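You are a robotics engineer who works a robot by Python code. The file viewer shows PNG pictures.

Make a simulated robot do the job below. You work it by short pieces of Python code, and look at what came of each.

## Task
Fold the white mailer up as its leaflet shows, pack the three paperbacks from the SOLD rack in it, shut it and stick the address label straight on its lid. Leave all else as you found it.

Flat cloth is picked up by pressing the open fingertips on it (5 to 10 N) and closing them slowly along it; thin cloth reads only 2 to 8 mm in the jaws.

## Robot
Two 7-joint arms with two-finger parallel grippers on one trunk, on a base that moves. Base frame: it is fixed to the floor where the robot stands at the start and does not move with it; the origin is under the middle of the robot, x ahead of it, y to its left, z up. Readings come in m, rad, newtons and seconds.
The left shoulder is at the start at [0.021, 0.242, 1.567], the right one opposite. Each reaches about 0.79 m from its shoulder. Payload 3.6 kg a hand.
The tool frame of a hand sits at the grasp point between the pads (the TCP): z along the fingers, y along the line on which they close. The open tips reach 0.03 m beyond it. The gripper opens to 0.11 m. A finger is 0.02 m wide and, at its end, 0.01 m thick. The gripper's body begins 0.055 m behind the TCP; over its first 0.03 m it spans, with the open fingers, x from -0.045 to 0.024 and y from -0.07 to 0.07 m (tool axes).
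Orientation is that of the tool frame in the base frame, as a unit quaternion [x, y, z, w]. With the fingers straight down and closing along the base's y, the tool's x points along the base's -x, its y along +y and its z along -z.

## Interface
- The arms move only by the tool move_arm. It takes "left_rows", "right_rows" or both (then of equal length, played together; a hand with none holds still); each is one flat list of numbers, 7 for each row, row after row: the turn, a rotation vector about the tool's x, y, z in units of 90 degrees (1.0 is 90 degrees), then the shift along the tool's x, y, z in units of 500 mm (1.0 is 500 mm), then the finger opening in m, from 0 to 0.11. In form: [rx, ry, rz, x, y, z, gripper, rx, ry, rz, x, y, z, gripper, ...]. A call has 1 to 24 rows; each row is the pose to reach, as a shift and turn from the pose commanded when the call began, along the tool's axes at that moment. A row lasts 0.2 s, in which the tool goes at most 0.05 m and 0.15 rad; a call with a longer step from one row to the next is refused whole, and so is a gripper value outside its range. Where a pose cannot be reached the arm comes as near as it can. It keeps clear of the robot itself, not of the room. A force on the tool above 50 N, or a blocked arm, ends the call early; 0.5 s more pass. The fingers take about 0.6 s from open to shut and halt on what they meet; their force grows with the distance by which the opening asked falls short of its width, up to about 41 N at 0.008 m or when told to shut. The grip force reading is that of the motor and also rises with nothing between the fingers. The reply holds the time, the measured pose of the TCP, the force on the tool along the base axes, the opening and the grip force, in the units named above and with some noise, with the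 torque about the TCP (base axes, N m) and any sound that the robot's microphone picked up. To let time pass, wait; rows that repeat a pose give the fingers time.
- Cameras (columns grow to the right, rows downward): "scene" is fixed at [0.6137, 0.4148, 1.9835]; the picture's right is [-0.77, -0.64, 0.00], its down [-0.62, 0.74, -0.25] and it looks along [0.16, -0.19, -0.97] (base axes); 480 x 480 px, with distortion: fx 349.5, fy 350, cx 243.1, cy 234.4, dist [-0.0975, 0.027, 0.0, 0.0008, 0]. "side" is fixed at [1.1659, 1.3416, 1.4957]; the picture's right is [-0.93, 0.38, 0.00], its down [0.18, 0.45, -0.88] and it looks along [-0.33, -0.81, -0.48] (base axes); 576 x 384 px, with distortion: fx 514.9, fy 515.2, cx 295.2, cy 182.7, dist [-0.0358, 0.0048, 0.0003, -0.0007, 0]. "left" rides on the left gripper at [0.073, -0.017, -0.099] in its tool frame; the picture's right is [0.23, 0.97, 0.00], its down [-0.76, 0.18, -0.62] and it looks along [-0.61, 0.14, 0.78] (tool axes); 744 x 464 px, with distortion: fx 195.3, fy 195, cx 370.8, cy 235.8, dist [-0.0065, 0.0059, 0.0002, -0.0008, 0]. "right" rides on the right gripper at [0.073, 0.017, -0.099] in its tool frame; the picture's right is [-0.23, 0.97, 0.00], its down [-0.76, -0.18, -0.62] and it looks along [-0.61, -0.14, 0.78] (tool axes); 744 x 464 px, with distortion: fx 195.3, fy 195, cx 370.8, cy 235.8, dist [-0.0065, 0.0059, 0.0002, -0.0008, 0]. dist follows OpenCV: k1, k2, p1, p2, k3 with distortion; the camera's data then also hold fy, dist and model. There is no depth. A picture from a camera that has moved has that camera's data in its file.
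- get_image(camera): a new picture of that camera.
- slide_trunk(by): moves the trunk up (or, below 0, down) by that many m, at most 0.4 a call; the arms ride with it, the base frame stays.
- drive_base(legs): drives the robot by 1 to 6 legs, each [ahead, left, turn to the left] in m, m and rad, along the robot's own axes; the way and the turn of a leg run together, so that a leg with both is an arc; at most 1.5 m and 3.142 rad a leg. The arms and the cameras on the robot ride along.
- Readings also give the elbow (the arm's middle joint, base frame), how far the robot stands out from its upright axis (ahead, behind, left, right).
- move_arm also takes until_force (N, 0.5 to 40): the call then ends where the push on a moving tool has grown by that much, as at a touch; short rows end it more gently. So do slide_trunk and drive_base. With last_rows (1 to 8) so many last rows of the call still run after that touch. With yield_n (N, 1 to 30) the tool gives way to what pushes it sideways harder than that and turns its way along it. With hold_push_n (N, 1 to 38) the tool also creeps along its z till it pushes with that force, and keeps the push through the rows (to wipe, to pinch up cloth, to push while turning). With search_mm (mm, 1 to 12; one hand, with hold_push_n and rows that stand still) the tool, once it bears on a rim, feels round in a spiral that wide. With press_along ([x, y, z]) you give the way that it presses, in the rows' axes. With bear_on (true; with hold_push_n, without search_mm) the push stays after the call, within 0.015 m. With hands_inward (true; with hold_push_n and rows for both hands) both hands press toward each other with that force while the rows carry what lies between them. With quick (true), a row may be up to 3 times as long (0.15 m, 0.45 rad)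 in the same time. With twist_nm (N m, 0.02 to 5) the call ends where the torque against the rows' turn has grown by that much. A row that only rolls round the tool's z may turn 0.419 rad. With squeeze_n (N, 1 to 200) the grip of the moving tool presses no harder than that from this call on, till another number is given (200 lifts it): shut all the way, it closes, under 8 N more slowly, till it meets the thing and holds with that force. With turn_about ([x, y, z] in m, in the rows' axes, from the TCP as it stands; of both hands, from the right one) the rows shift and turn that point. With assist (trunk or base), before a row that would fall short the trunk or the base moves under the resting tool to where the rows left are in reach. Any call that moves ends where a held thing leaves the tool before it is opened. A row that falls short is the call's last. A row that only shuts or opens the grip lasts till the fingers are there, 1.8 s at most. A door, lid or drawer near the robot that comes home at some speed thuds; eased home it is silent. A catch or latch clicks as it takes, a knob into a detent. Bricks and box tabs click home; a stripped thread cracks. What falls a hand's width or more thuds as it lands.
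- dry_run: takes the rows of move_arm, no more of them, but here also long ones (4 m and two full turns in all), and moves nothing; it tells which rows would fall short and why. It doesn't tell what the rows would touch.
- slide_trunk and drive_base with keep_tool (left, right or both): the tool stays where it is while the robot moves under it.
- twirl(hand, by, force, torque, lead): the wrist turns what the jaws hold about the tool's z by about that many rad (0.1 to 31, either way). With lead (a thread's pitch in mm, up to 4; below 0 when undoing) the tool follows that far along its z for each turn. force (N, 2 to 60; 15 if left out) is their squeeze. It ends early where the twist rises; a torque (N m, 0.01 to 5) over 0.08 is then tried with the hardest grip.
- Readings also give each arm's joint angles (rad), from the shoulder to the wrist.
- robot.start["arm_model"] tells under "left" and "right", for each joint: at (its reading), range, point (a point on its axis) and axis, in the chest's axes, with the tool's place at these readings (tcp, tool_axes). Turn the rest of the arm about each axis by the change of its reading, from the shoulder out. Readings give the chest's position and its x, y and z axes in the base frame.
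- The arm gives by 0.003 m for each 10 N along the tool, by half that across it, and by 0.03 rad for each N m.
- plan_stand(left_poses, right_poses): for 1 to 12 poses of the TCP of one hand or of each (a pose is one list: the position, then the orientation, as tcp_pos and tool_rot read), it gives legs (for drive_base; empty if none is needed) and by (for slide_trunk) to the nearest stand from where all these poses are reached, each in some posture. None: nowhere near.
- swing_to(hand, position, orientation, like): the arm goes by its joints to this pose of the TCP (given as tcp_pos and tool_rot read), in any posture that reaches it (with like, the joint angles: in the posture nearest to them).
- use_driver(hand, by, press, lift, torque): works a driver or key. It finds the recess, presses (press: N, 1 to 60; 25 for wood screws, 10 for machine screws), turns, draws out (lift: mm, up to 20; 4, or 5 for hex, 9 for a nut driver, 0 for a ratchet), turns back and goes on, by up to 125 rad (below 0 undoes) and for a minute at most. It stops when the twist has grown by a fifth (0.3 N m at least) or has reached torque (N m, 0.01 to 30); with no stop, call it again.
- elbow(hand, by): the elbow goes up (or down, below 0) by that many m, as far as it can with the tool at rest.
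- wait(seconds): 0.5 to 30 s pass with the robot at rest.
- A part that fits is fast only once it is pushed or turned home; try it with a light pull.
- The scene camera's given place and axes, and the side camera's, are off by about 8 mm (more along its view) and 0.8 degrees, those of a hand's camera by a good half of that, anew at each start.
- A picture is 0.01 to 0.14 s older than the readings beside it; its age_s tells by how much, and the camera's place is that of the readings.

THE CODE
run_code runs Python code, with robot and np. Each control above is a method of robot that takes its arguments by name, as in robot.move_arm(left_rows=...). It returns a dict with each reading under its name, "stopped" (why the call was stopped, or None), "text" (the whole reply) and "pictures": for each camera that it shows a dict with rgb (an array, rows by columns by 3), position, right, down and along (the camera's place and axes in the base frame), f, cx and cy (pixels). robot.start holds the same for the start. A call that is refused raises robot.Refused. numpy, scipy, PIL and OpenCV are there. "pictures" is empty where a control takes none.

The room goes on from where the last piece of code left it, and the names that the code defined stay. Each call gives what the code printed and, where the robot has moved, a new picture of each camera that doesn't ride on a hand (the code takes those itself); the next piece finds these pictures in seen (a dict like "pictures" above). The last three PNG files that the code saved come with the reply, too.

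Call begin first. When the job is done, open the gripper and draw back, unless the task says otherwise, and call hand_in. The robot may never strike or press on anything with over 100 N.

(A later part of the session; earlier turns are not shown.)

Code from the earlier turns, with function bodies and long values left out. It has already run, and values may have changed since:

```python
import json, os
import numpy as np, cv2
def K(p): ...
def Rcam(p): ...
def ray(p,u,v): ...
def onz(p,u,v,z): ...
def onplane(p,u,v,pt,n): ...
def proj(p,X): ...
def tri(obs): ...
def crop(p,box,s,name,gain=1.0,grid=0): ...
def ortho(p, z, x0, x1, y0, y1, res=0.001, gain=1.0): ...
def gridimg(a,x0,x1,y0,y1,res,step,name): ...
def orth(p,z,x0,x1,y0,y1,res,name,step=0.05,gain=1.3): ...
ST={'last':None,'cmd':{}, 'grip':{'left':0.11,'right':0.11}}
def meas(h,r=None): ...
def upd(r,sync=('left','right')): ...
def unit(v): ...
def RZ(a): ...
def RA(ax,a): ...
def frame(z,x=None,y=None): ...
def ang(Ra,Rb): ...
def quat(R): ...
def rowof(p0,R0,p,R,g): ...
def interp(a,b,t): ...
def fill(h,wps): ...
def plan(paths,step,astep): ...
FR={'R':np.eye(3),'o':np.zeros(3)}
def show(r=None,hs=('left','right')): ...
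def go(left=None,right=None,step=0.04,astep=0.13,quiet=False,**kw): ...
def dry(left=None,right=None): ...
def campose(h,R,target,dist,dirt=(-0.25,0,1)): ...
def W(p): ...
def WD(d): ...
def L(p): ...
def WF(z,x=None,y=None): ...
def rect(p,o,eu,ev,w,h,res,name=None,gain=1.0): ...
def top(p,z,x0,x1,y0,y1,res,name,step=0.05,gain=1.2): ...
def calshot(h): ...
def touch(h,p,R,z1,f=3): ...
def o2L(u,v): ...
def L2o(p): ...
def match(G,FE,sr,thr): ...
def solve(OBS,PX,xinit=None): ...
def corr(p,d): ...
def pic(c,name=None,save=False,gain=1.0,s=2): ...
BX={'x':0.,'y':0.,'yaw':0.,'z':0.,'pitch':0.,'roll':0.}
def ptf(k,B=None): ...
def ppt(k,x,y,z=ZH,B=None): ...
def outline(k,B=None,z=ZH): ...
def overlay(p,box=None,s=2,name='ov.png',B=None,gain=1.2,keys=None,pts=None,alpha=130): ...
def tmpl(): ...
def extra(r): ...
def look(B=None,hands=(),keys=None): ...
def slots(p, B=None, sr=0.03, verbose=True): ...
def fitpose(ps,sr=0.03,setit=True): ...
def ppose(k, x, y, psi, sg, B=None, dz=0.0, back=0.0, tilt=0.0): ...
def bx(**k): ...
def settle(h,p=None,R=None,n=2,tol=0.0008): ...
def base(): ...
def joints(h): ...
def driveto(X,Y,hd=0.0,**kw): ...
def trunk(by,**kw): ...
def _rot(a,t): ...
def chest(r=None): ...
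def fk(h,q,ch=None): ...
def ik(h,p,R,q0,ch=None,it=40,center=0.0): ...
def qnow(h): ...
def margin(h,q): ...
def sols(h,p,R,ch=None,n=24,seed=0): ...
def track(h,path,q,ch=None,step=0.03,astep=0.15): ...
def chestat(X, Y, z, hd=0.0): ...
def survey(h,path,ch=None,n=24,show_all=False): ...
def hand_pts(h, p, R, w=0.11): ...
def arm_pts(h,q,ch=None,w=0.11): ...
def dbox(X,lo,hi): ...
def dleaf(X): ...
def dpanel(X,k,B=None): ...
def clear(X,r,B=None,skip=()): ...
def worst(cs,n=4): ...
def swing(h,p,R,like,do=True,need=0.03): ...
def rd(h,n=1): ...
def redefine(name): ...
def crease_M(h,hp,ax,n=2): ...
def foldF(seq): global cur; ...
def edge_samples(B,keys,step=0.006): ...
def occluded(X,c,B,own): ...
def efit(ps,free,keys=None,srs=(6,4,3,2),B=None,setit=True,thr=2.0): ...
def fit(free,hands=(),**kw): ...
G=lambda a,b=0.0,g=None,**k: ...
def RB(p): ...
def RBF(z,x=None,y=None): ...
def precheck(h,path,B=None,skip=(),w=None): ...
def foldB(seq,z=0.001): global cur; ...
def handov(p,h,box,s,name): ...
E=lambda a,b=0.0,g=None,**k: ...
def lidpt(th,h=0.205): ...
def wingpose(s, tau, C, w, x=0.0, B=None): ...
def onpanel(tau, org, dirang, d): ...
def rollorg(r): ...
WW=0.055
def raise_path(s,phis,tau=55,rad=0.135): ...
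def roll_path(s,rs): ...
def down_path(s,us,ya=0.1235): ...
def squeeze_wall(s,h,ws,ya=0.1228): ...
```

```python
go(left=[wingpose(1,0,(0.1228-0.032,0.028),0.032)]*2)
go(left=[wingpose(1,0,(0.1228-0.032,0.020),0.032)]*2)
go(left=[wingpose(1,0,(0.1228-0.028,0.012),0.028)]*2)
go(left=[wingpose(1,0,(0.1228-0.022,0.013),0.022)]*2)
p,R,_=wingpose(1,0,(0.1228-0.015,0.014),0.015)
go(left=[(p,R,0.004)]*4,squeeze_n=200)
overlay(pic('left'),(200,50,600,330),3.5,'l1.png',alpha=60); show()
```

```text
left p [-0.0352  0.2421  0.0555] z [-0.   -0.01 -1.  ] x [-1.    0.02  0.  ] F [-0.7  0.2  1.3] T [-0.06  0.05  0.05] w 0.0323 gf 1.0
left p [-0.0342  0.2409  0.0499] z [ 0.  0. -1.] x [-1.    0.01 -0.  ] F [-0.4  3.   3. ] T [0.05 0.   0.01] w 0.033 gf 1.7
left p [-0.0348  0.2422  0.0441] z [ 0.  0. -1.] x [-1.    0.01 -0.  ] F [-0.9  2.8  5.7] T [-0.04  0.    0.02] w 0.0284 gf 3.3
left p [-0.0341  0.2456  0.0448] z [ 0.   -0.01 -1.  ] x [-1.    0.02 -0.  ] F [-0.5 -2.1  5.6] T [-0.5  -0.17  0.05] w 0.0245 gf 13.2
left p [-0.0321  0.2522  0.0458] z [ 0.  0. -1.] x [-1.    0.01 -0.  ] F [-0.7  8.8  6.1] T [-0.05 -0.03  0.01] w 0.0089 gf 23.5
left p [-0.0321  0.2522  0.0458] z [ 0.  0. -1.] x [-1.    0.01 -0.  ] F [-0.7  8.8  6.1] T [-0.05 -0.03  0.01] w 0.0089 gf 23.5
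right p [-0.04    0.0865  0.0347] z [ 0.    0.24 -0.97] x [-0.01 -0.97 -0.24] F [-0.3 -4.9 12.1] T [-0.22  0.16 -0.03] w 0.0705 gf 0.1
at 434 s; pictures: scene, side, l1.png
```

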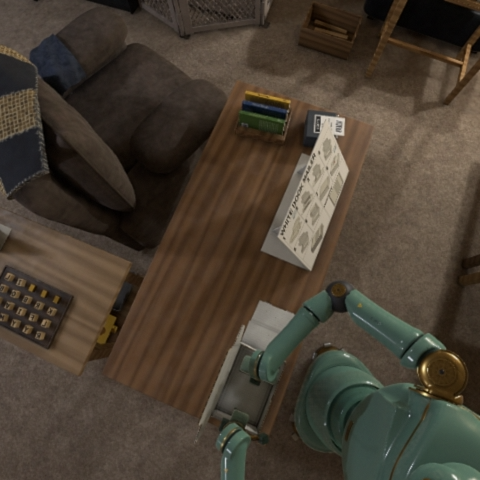

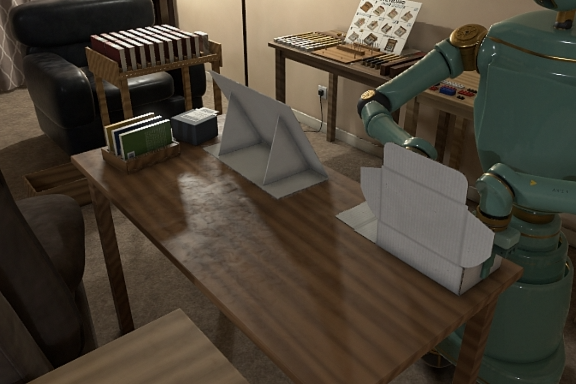

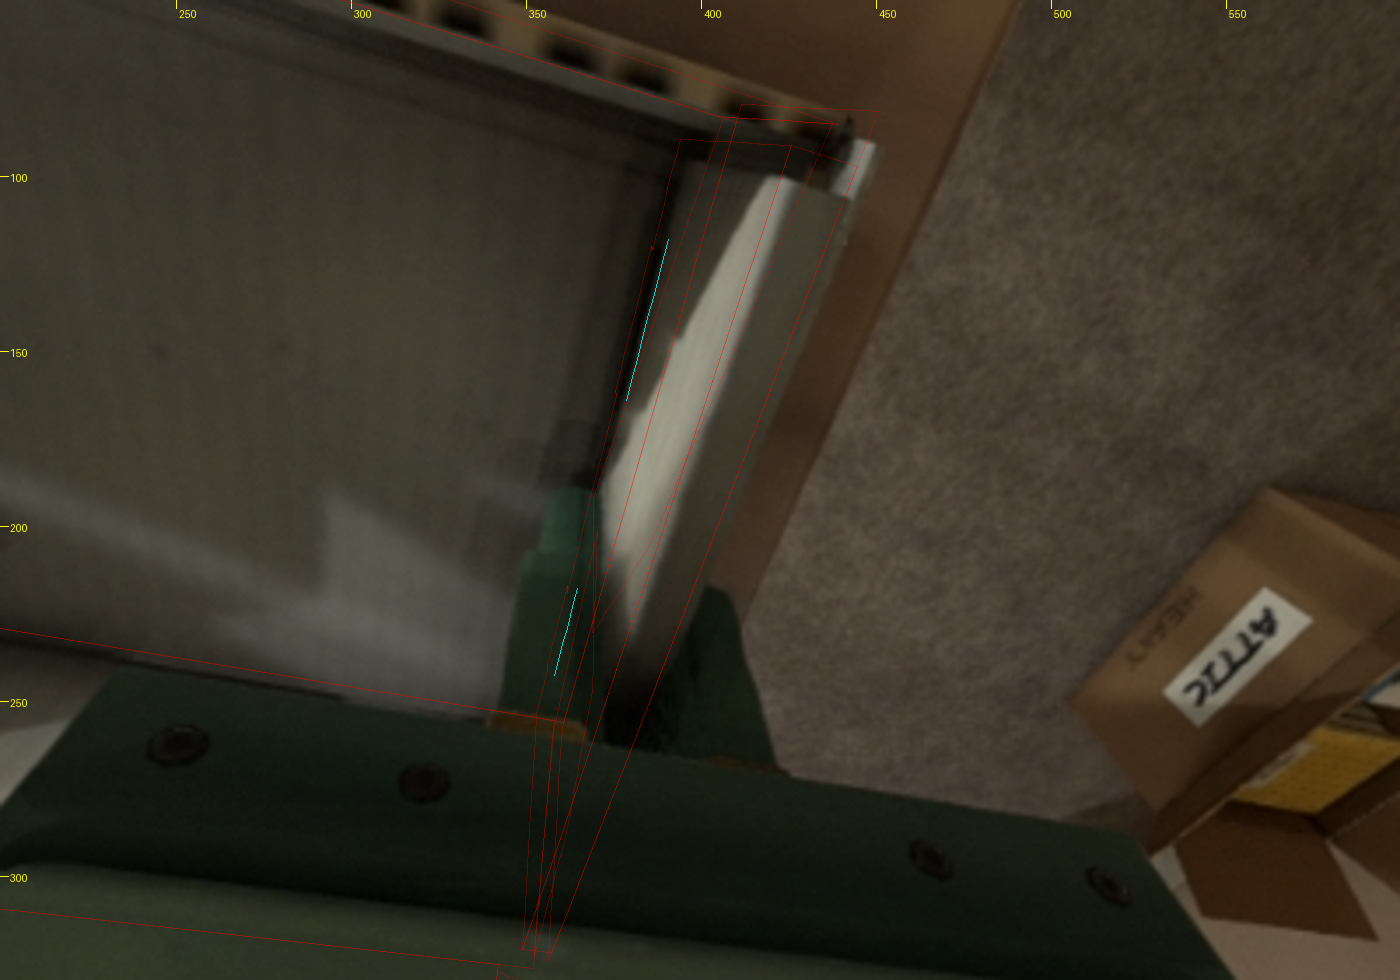

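```python
print(ST['last']['text']); print([k for k in ST['last']])
p,R,_=wingpose(1,0,(0.1228-0.0095,0.015),0.0095)
go(left=[(p,R,0.004)]*2)
go(left=[(p,R,0.016)]*2)
go(left=[(p,R,0.03)]*2)
overlay(pic('left'),(200,50,600,330),3.5,'l1.png',keys=[],gain=2)
```

```text
time_s: 434.4
left_tcp_pos: [0.4585, 0.6757, 0.806]
left_tool_rot: [-0.151, 0.989, 0.002, 0.001]
left_force: [-3.4, 8.2, 6.1]
left_mean force: [-0.95, 4.27, 5.32]
left_ft_torque: [-0.04, -0.04, 0.01]
left_grip_width: 0.0089
left_gripper_force: 23.5
left_joint angles: [1.365, 0.522, -1.522, 1.716, 1.763, -1.784, 1.747]
left_elbow: [0.2555, 0.8802, 1.0347]
right_tcp_pos: [0.5022, 0.5157, 0.7949]
right_tool_rot: [0.8, -0.588, -0.096, -0.071]
right_force: [1.2, -4.8, 12.1]
right_mean force: [0.39, -4.78, 14.63]
right_still pressing with: 14
right_ft_torque: [-0.26, 0.08, -0.03]
right_grip_width: 0.0705
right_gripper_force: 0.1
right_joint angles: [1.21, 0.449, -1.372, 1.677, 1.646, -1.604, 0.086]
right_elbow: [0.4698, 0.186, 0.9909]
left joints allow a turn about the tool's z of: [4.712, -1.222]
trunk travel left (down, up): [-0.258, 0.505]
robot x, y, heading: [0.0372, 0.4186, 0.308]
stands out: [0.533, 0.314, 0.435, 0.417]
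chest position: [0.0988, 0.4372, 1.1445]
chest axes: [[0.9352, 0.301, -0.1866], [-0.3064, 0.9519, -0.0003], [0.1775, 0.0574, 0.9824]]
['stopped', 'text', 'time_s', 'left_tcp_pos', 'left_tool_rot', 'left_force', 'left_mean force', 'left_ft_torque', 'left_grip_width', 'left_gripper_force', 'left_joint angles', 'left_elbow', 'right_tcp_pos', 'right_tool_rot', 'right_force', 'right_mean force', 'right_still pressing with', 'right_ft_torque', 'right_grip_width', 'right_gripper_force', 'right_joint angles', 'right_elbow', "left joints allow a turn about the tool's z of", 'trunk travel left (down, up)', 'robot x, y, heading', 'stands out', 'chest position', 'chest axes', 'pictures']
left p [-0.0321  0.2523  0.0458] z [ 0.  0. -1.] x [-1.    0.01 -0.  ] F [ 1.3 -0.1  3.9] T [-0.03  0.07  0.02] w 0.0088 gf 23.4
left p [-0.0326  0.2522  0.0459] z [ 0.    0.01 -1.  ] x [-1.    0.01 -0.  ] F [ 0.4 -0.1  1. ] T [ 0.03 -0.02  0.01] w 0.0159 gf 0.0
left p [-0.0323  0.2523  0.0448] z [-0.01  0.   -1.  ] x [-1.    0.01  0.01] F [ 0.2  0.3 -0.4] T [-0.01  0.01  0.  ] w 0.0297 gf 0.1
at 437 s; pictures: scene, side, l1.png
```

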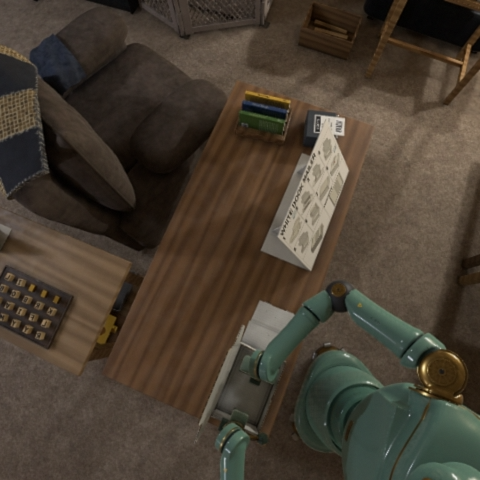

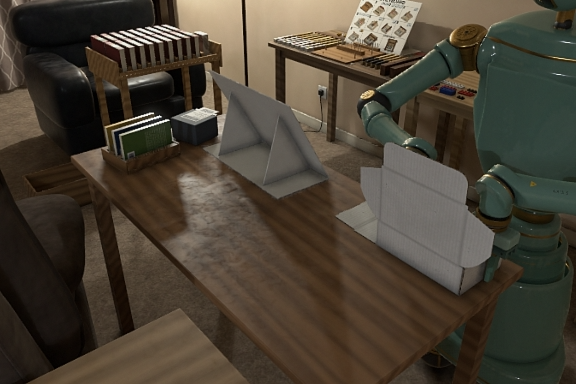

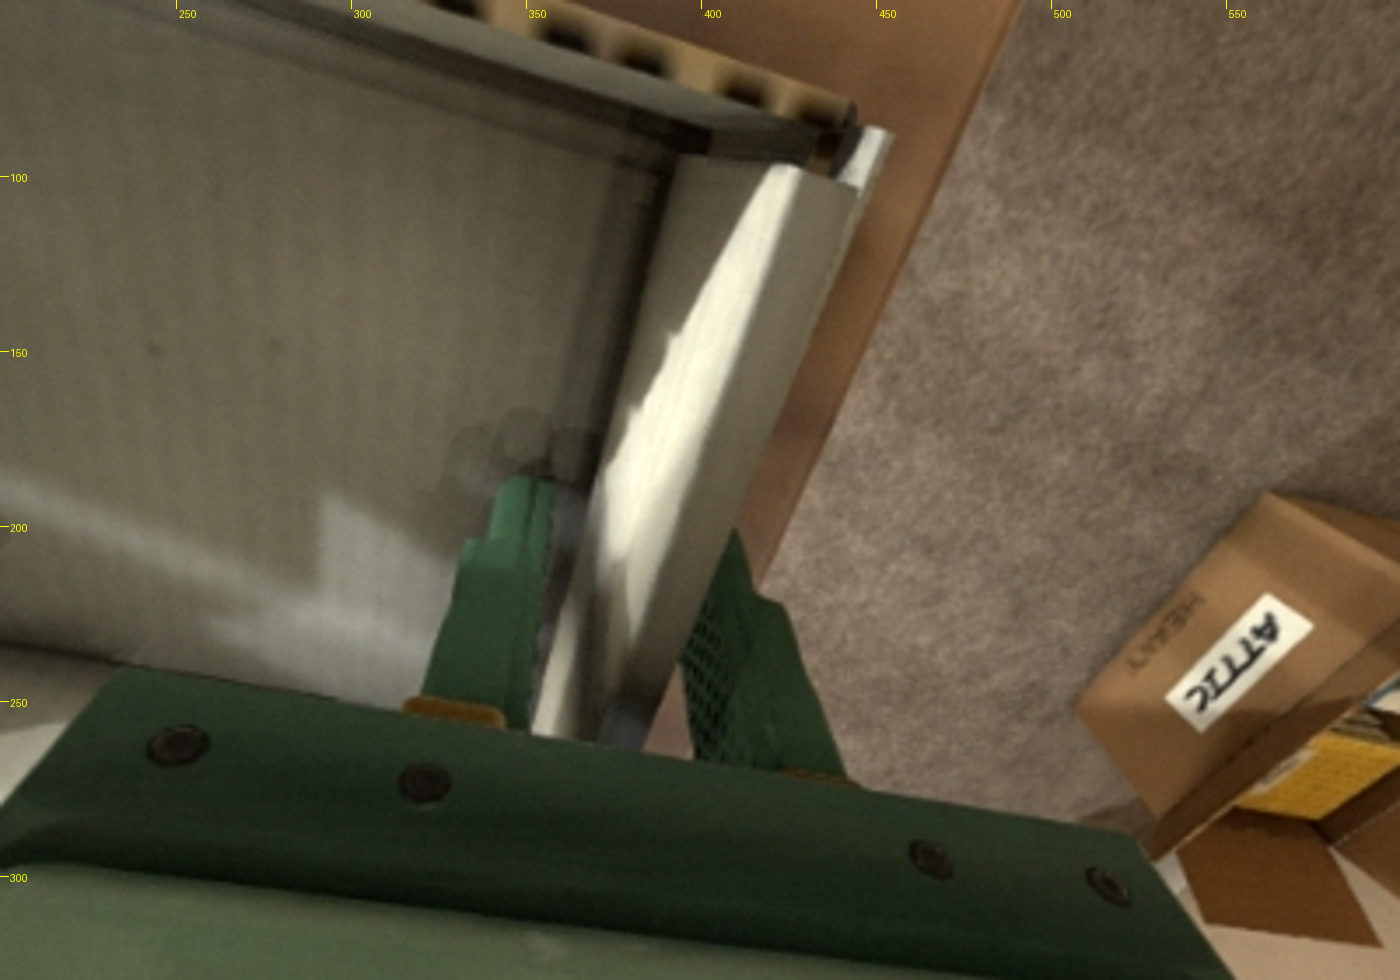

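```python
go(left=[(p,R,0.0)]*4); print(ST['last']['left_mean force'])
go(left=[(p,R,0.03)]*2)
go(left=[(p+[0,0,0.09],R),(p+WD([-0.05,0.16,0.14]),R)],quiet=True)
pr,Rr=ST['cmd']['right']
go(right=[(pr+[0,0,0.03],Rr,0.10),(pr+WD([0,0.085,0.055]),BF([0,0.45,-1],x=[0,-1,0]),0.10)])
P=pic('right'); BX.update(SL=90,ML=90,IL=90,B=88.5,eBL=90,eFL=90)
overlay(P,(180,60,600,330),3.5,'a.png',keys=[],gain=2.2);overlay(P,(180,60,600,330),3.5,'b.png',gain=2.2,keys=['base','IL','ML']);
```

```text
left p [-0.0331  0.252   0.0434] z [-0.  0. -1.] x [-1.    0.01  0.  ] F [0.3 1.6 0.2] T [ 0.02 -0.02 -0.04] w 0.0087 gf 40.9
[-0.1, 0.4, -0.15]
left p [-0.0333  0.2517  0.0435] z [-0.  0. -1.] x [-1.    0.01  0.  ] F [-0.2  0.7  0.3] T [-0.03  0.01  0.02] w 0.0296 gf 0.0
  off right 0.0072 0.004
right p [-0.039   0.1729  0.0819] z [ 0.    0.41 -0.91] x [-0.01 -0.91 -0.41] F [-0.1 -0.3 -0.3] T [ 0.03  0.   -0.04] w 0.1004 gf 0.1
at 442 s; pictures: scene, side, a.png, b.png
```

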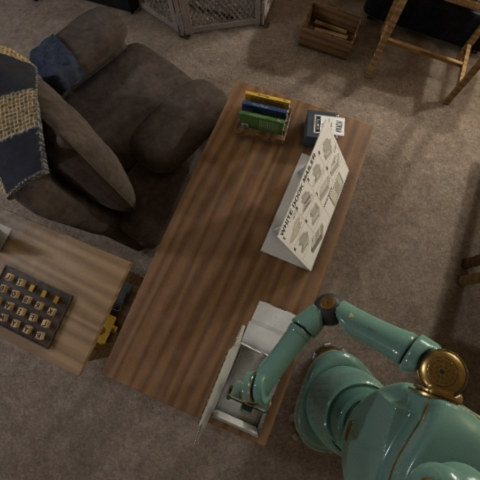

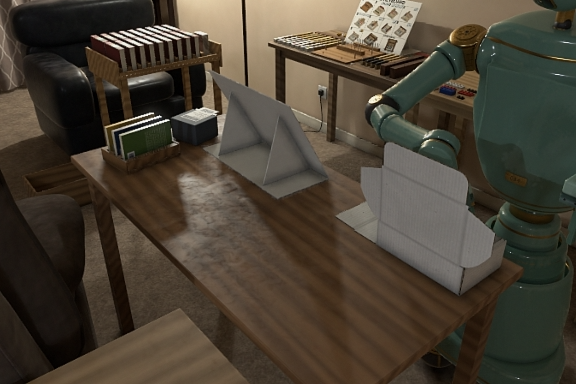

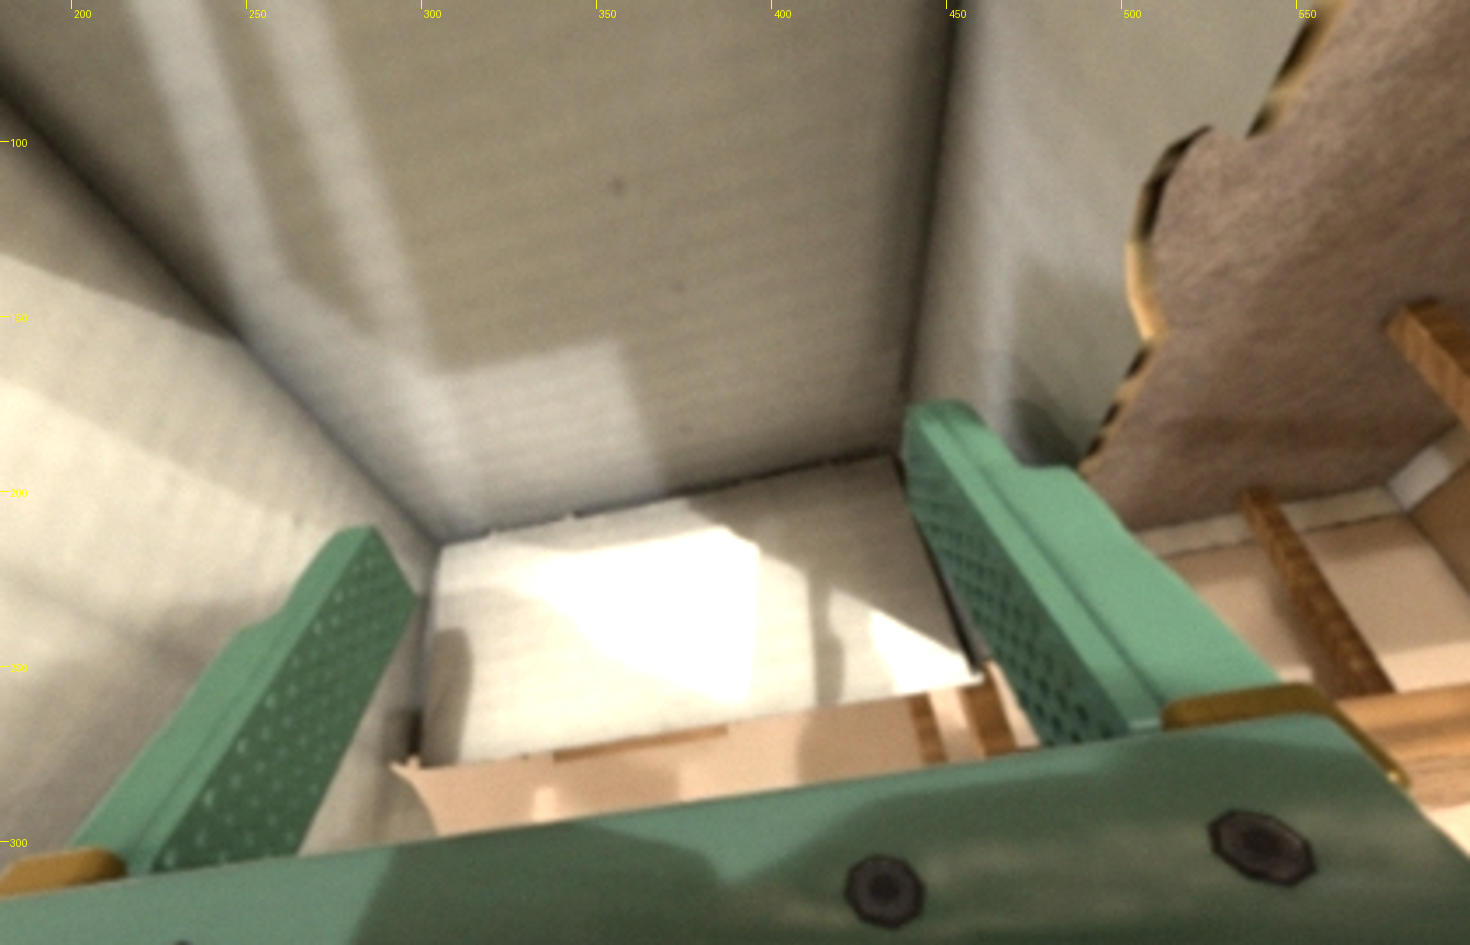

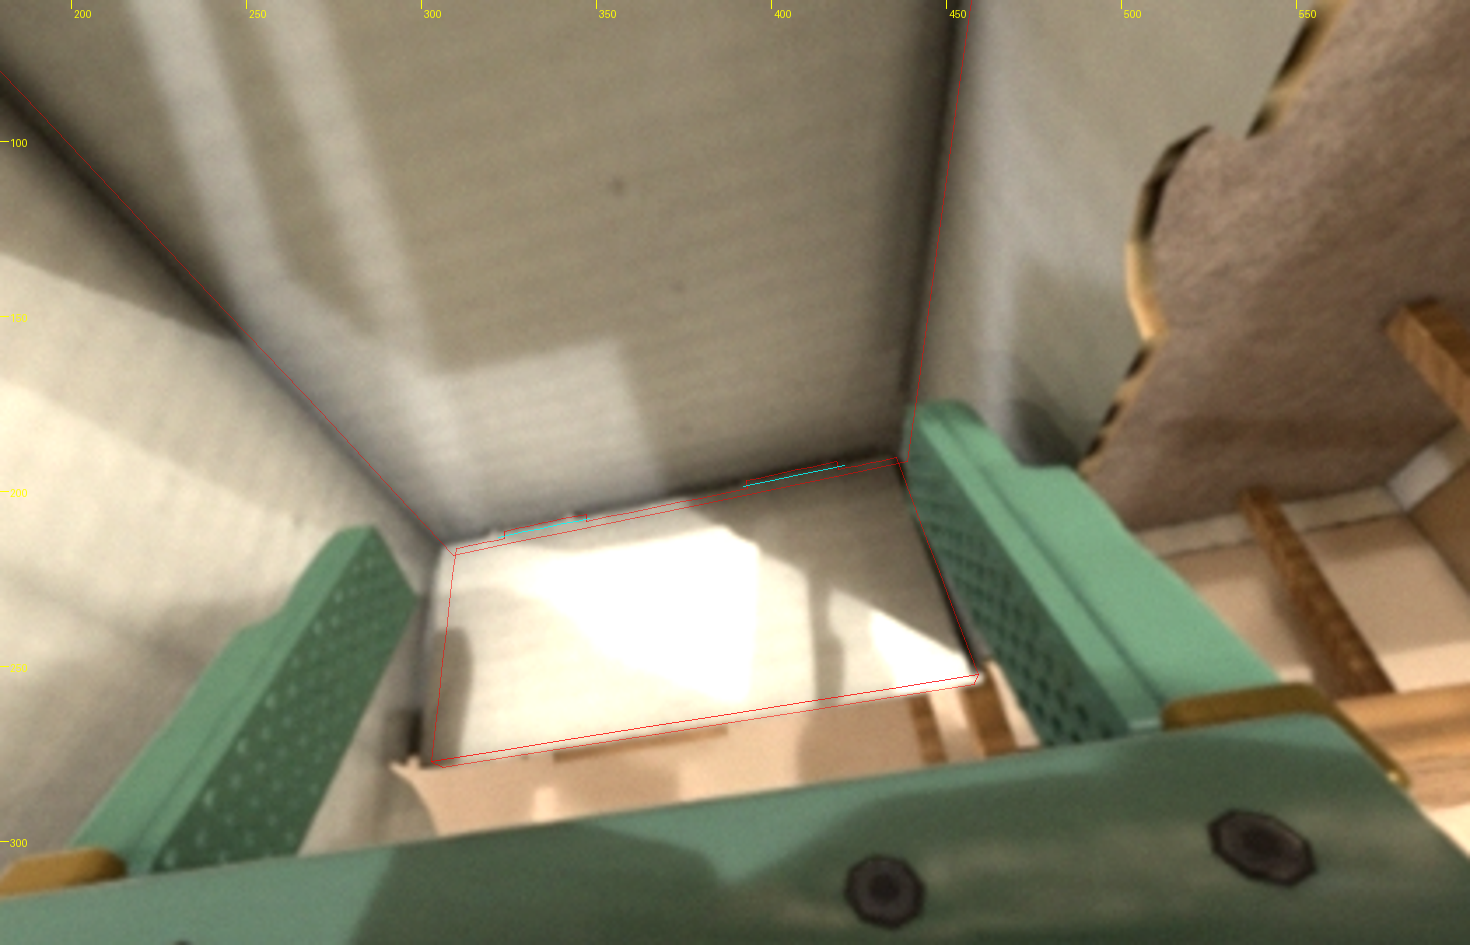

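```python
go(right=[(W([-0.05,0.12,0.16]),Rr,0.03),(W([-0.10,-0.03,0.18]),BF([0.1,0.2,-1],x=[-0.5,-1,0]))],quiet=True)
fit('x y yaw F B lid',srs=(4,3,2))
Rt=BF([0,0,-1],x=[-1,0,0])
go(left=[(tipP(BP(0,0.1165,0.12),Rt),Rt,0.0),(tipP(BP(0,0.1165,0.086),Rt),Rt,0.0)],quiet=True)
go(left=[(tipP(BP(0,0.1165,0.07),Rt),Rt,0.0)],step=0.002,until_force=3)
for f in (5,12,22,5):
    p,R=ST['cmd']['left']; go(left=[(p,R)]*5,hold_push_n=f)
go(left=[(tipP(BP(0,0.1165,0.12),Rt),Rt,0.0)])
```

```text
fit {'x': -0.0338, 'y': 0.1342, 'yaw': -0.9, 'F': 95.9, 'B': 85.5, 'lid': -0.1} med px 0.32 n 476
  >> stopped in row 6 (left hand): the force on the tool changed by as much as was asked; the commanded pose now lies on the row's line, as far along as the tool got
left p [-0.0315  0.2513  0.108 ] z [-0.  0. -1.] x [-1.    0.01  0.  ] F [-1.4  0.   2.7] T [-0.01  0.    0.01] w 0.0 gf 32.1
left p [-0.0315  0.2513  0.1078] z [-0.  0. -1.] x [-1.    0.01  0.  ] F [-1.4  1.4  6.8] T [ 0.04  0.07 -0.04] w 0.0 gf 31.5
left p [-0.0314  0.2511  0.1076] z [-0.  0. -1.] x [-1.    0.01  0.  ] F [-2.4  1.7 13.9] T [ 0.01  0.16 -0.03] w 0.0 gf 32.4
left p [-0.0314  0.2508  0.1075] z [-0. -0. -1.] x [-1.    0.01  0.  ] F [-1.2  1.8 23.2] T [0.02 0.08 0.03] w 0.0 gf 32.0
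left p [-0.0312  0.2512  0.1079] z [-0. -0. -1.] x [-1.    0.01  0.  ] F [-0.8  0.8  6.4] T [ 0.02  0.08 -0.03] w 0.0 gf 32.2
left p [-0.0325  0.2505  0.1485] z [ 0. -0. -1.] x [-1.    0.03 -0.  ] F [-0.   0.3  0.5] T [0.02 0.03 0.  ] w 0.0 gf 31.7
at 454 s; pictures: scene, side
```

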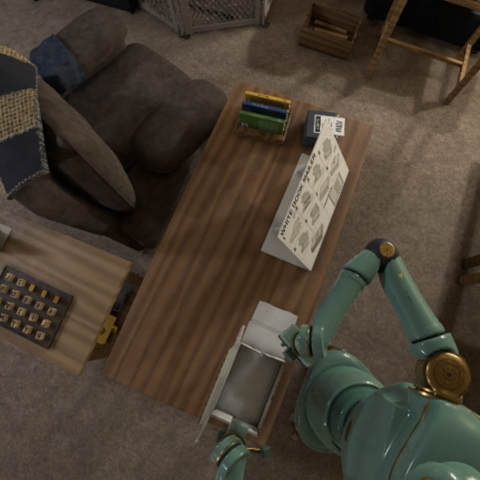

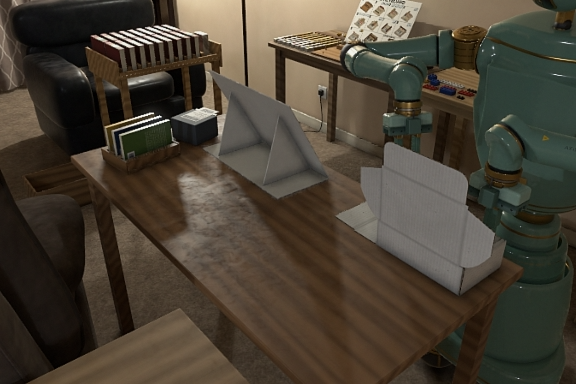

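```python
BX.update(F=89,B=88.5,lid=-3); B1=dict(BX)
def wallgrip(s,B,z=0.03,w=0.03,x=0.0,dz=0.0):
    R=BF([0,0,-1],x=[-1,0,0],B=B); return (tipP(BP(x,s*0.1178,z+dz,B),R),R,w)
B2=bx(x=-0.035,y=0.12,yaw=-35)
allp=[]
BX.update(B2)
allp=raise_path(-1,[-14,0,20,40,60,80,90])+roll_path(-1,[10,30,50,70,88])+down_path(-1,[0,0.3,0.6,1])
print(worst([clear(*hand_pts('right',p,R,g),skip=('IR','MR','SR')) for p,R,g in allp[:4]]))
pre=[(W([-0.24,-0.14,0.16]),BF([0,0.4,-1],x=[-1,0,0]),WW),(allp[0][0]+FR['R']@RZ(-35)@[0,-0.05,0.10],allp[0][1]),(allp[0][0]+FR['R']@RZ(-35)@[0,-0.04,0.0],None)]
precheck('right',pre+allp[:1],arm=True); dry(right=pre+allp)
BX.update(B1)
dry(left=[wallgrip(1,B1),wallgrip(1,B2)])
```

```text
[('table', 0.021), ('dR', 0.087), ('eBR', 0.113), ('eFR', 0.115)]
  ik err 0.082 marg 0.03 qend [-0.2   1.22 -0.63  2.01  2.56 -0.14 -0.36]
  clear [('IR', 0.004), ('dR', 0.01), ('table', 0.021), ('lid', 0.047)]
  arm [('T', 0.086), ('table', 0.108), ('dR', 0.113), ('lid', 0.129)]
dry: right hand would fall short: row 1, 2 (row 1: joint 4 at its end (1 is at the shoulder); short by 0.095 m and 0.89 rad; another posture of the arm reaches the last pose; with assist the robot looks for a place from which the rows are in reach)
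dry: every row is in reach
at 454 s; pictures: scene, side
```

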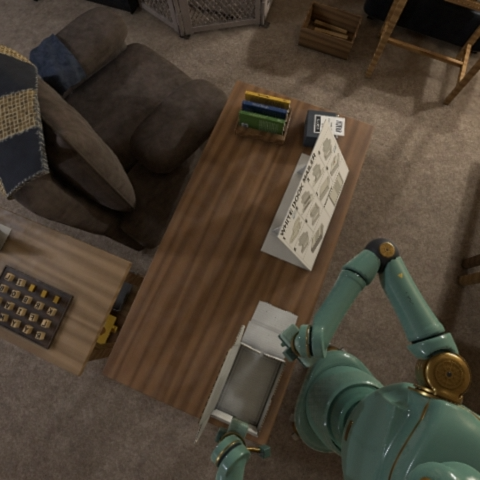

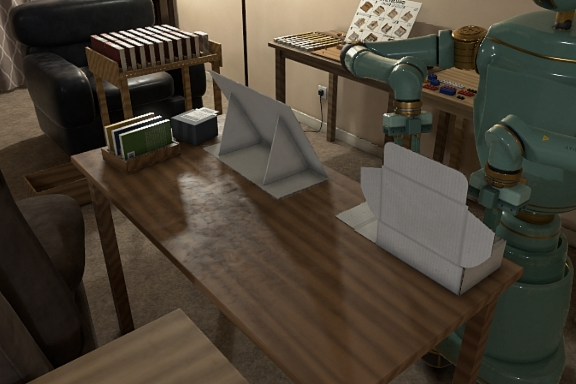

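```python
go(left=[(W([-0.13,0.36,0.18]),Rt,0.03)],right=[(W([-0.13,-0.12,0.17]),BF([0.1,0.3,-1],x=[-1,-0.2,0]),WW)],quiet=True)
driveto(-0.51,0.29,-22); show()
w1=wallgrip(1,B1)
precheck('left',[wallgrip(1,B1,dz=0.10),w1])
go(left=[wallgrip(1,B1,dz=0.10)]); overlay(pic('left'),(0,0,744,360),2,'left.png')
```

```text
base L [-0.5148  0.291 ] hd -21.7 chest [-0.4471  0.2656  0.3838] elb [-0.0746  0.651   0.3641] [-0.5334 -0.2784  0.3541]
left p [-0.0708  0.3605  0.1777] z [ 0.  0. -1.] x [-0.92  0.38  0.  ] F [-0.4 -0.1 -0.4] T [0.02 0.05 0.01] w 0.0301 gf 0.0
right p [-0.2484 -0.0898  0.1711] z [ 0.19  0.23 -0.95] x [-0.96  0.23 -0.14] F [-0.2 -0.5  0.2] T [-0.04  0.    0.02] w 0.0555 gf 0.1
  ik err 0.0 marg 0.2 qend [ 1.45  0.63 -1.61  1.86  1.8  -1.72  2.14]
  clear [('IL', 0.01), ('SL', 0.01), ('ML', 0.012), ('eBL', 0.013)]
left p [-0.0293  0.2502  0.1621] z [-0.01  0.   -1.  ] x [-1.    0.01  0.01] F [ 1.2  1.  -0.5] T [0.05 0.02 0.  ] w 0.0301 gf 0.0
at 460 s; pictures: scene, side, left.png
```

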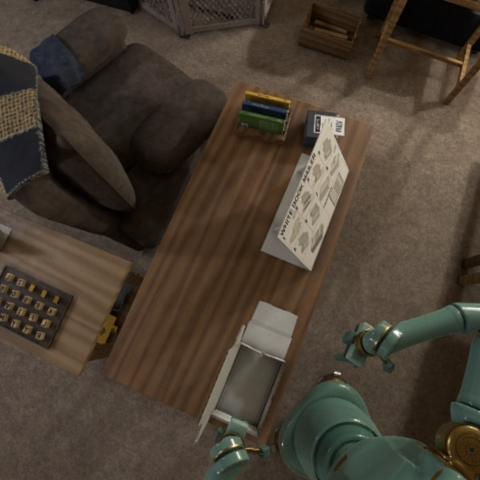

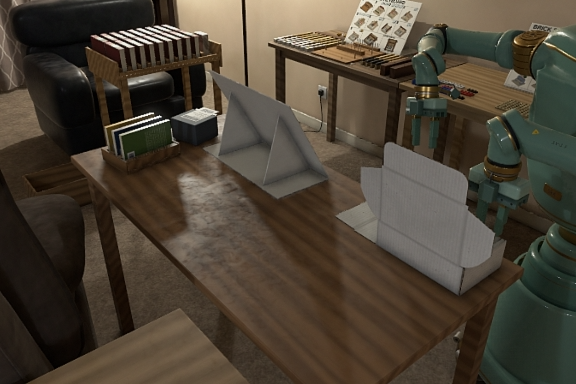

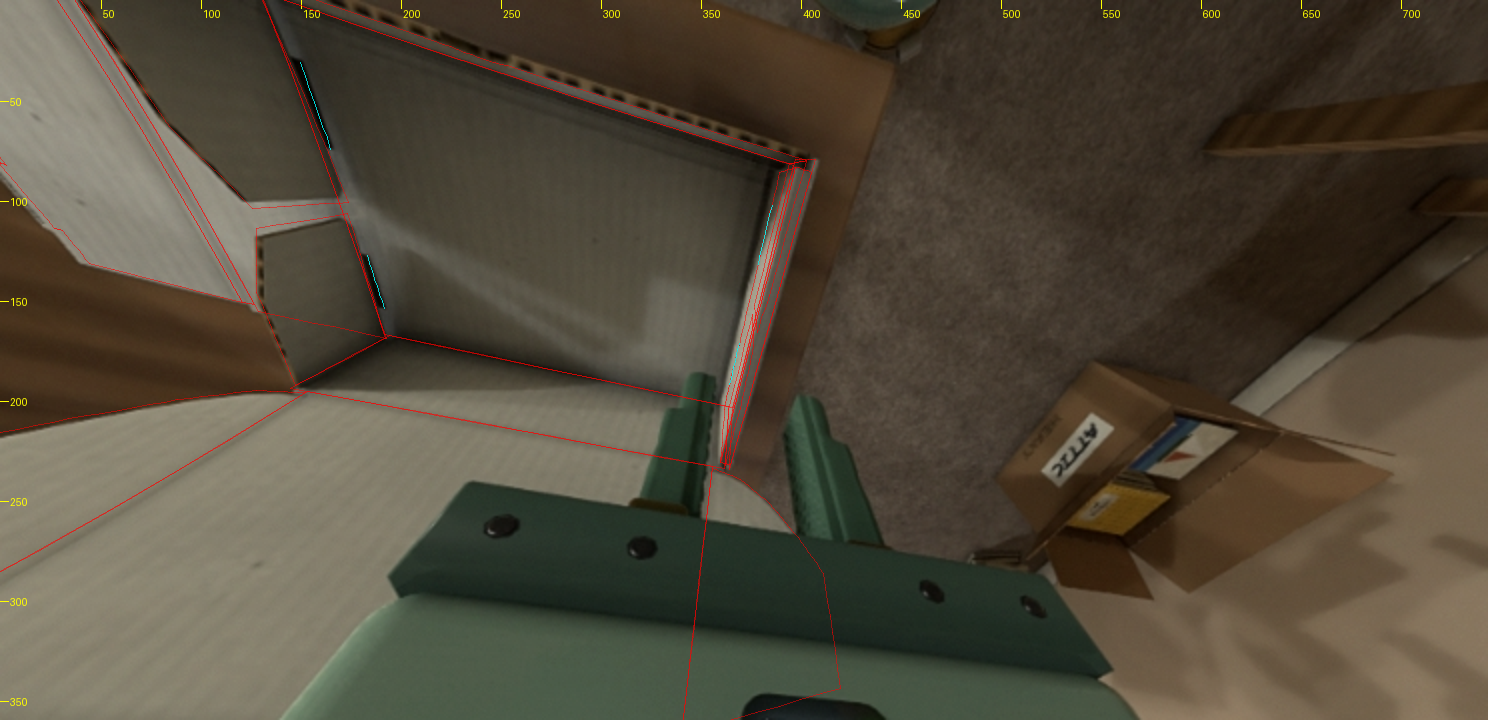

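```python
go(left=[wallgrip(1,B1)],step=0.02,quiet=True)
go(left=[(None,None,0.0)],squeeze_n=41)
go(left=[wallgrip(1,B1,w=0,dz=0.008),wallgrip(1,B2,w=0,dz=0.008)],step=0.015,astep=0.06)
go(left=[wallgrip(1,B2,w=0,dz=-0.004)],step=0.002,until_force=2.5)
BX.update(B2); fit('x y yaw',srs=(4,3,2),hands=['left']); look(hands=['left'])
allp=raise_path(-1,[-14,0,20,40,60,80,90])+roll_path(-1,[10,30,50,70,88])+down_path(-1,[0,0.3,0.6,1])
pre=[(allp[0][0]+FR['R']@RZ(-35)@[0,-0.05,0.12],allp[0][1],WW),(allp[0][0]+FR['R']@RZ(-35)@[0,-0.04,0.0],None)]
precheck('right',pre+allp[:1],arm=True); dry(right=pre+allp)
```

```text
left p [-0.0304  0.2506  0.0604] z [-0.  0. -1.] x [-1.    0.02  0.  ] F [ 0.6  0.2 -0.8] T [ 0.03 -0.02 -0.01] w 0.0083 gf 40.8
left p [0.0314 0.218  0.0705] z [ 0. -0. -1.] x [-0.82  0.57 -0.01] F [ 0.7 -0.  -0.7] T [ 0.13 -0.05  0.01] w 0.0083 gf 40.9
  >> stopped in row 7 (left hand): the force on the tool changed by as much as was asked; the commanded pose now lies on the row's line, as far along as the tool got
left p [0.0343 0.2165 0.0614] z [ 0. -0. -1.] x [-0.82  0.57 -0.  ] F [ 0.3  1.2 -0.5] T [0.07 0.01 0.02] w 0.0083 gf 41.3
fit {'x': -0.035, 'y': 0.1192, 'yaw': -35.1} med px 0.48 n 481
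  ik err 0.0 marg 0.11 qend [ 0.66  1.06 -1.12  1.49  2.57 -0.84  0.01]
  clear [('IR', 0.004), ('table', 0.021), ('MR', 0.058), ('SR', 0.063)]
  arm [('table', 0.109), ('IR', 0.137), ('leaf', 0.149), ('MR', 0.209)]
dry: every row is in reach
at 467 s; pictures: scene, side, fx.png, left.png
```

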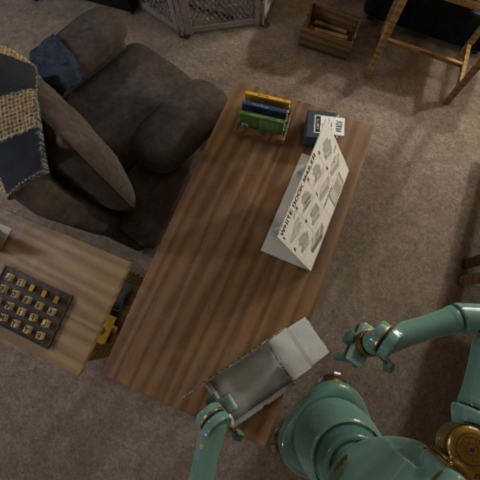

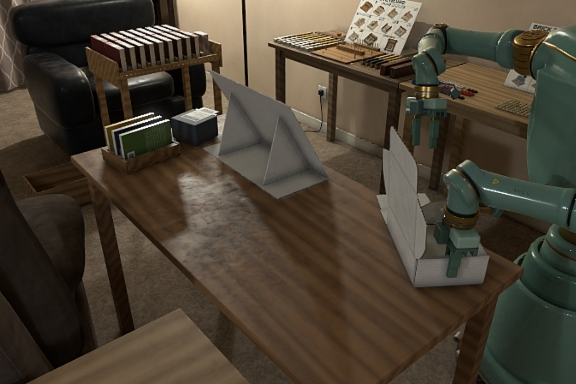

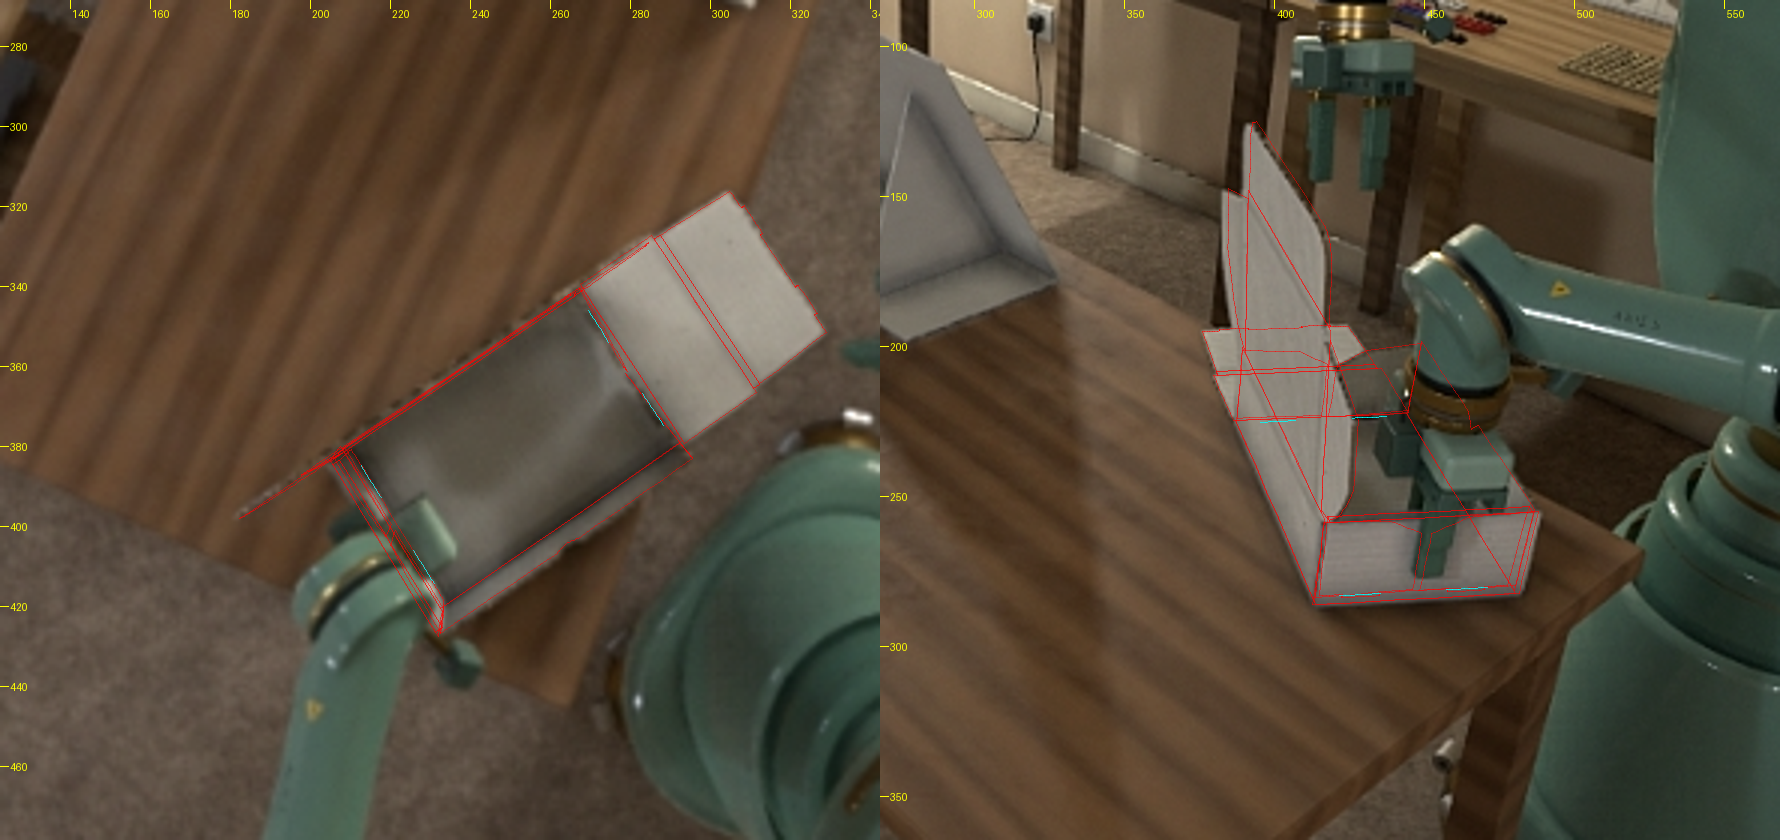

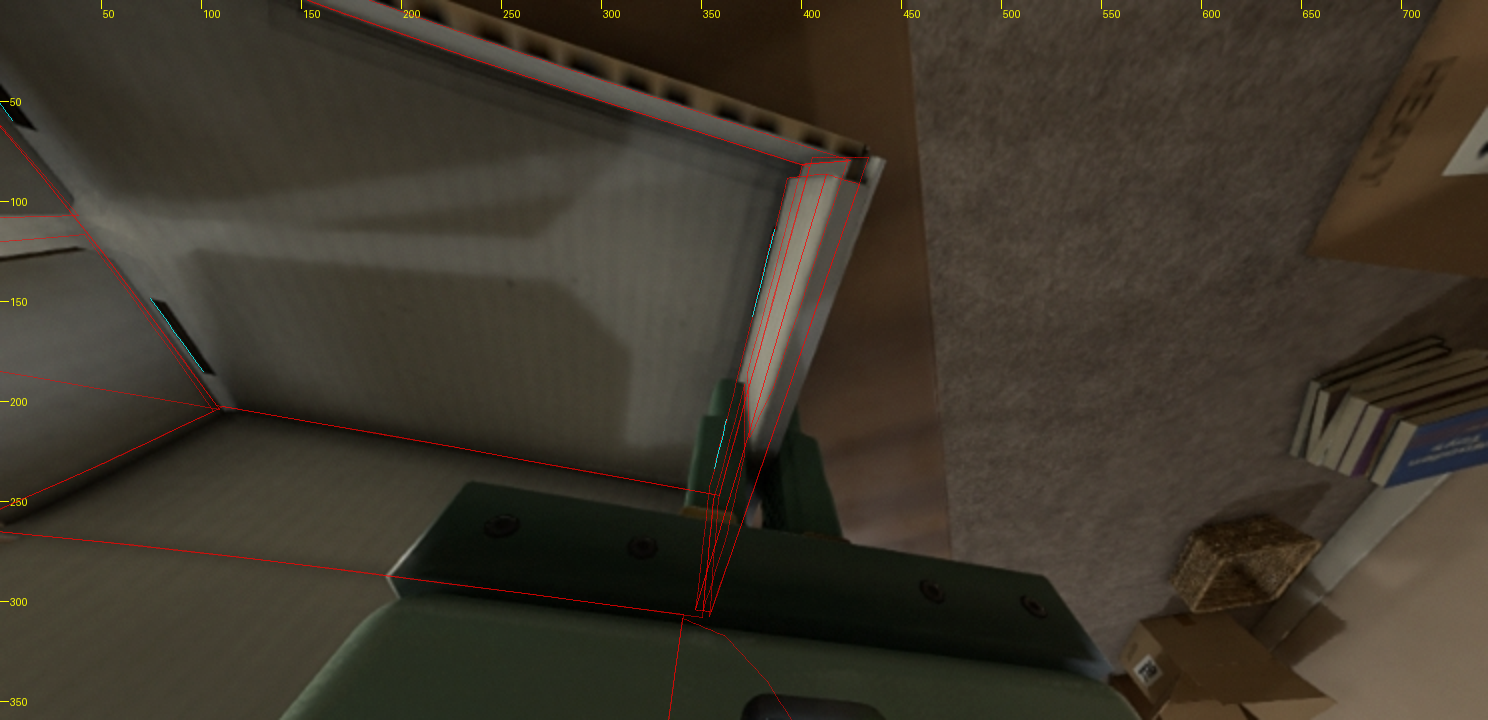

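```python
p,R=ST['cmd']['left']; go(left=[(p-[0,0,0.0015],R)],quiet=True)
go(right=pre+allp[:1],step=0.025)
go(right=raise_path(-1,np.arange(-10,31,4)))
go(right=raise_path(-1,np.arange(34,71,4))); show(hs=['left'])
BX.update(SR=60,MR=10,IR=10); look(hands=['right']); os.rename('fx.png','fx0.png'); os.rename('right.png','r0.png')
```

```text
right p [-0.2035 -0.1203 -0.0455] z [ 0.47  0.67 -0.57] x [-0.82  0.57  0.  ] F [-0.4 -0.1 -0.8] T [-0.03  0.03  0.03] w 0.0555 gf 0.0
right p [-0.199  -0.1128  0.0542] z [ 0.47  0.67 -0.57] x [-0.82  0.58  0.  ] F [-0.9  0.8 -1.9] T [-0.05  0.05  0.  ] w 0.0555 gf 0.1
right p [-0.1579 -0.0578  0.1171] z [ 0.47  0.67 -0.57] x [-0.82  0.57  0.  ] F [ 0.1 -0.1 -0.9] T [-0.03 -0.    0.01] w 0.0554 gf 0.0
left p [0.0345 0.2169 0.0611] z [-0.01 -0.01 -1.  ] x [-0.82  0.57  0.  ] F [0.3 0.3 2.1] T [-0.13  0.2   0.12] w 0.0083 gf 41.4
at 475 s; pictures: scene, side, fx0.png, r0.png
```

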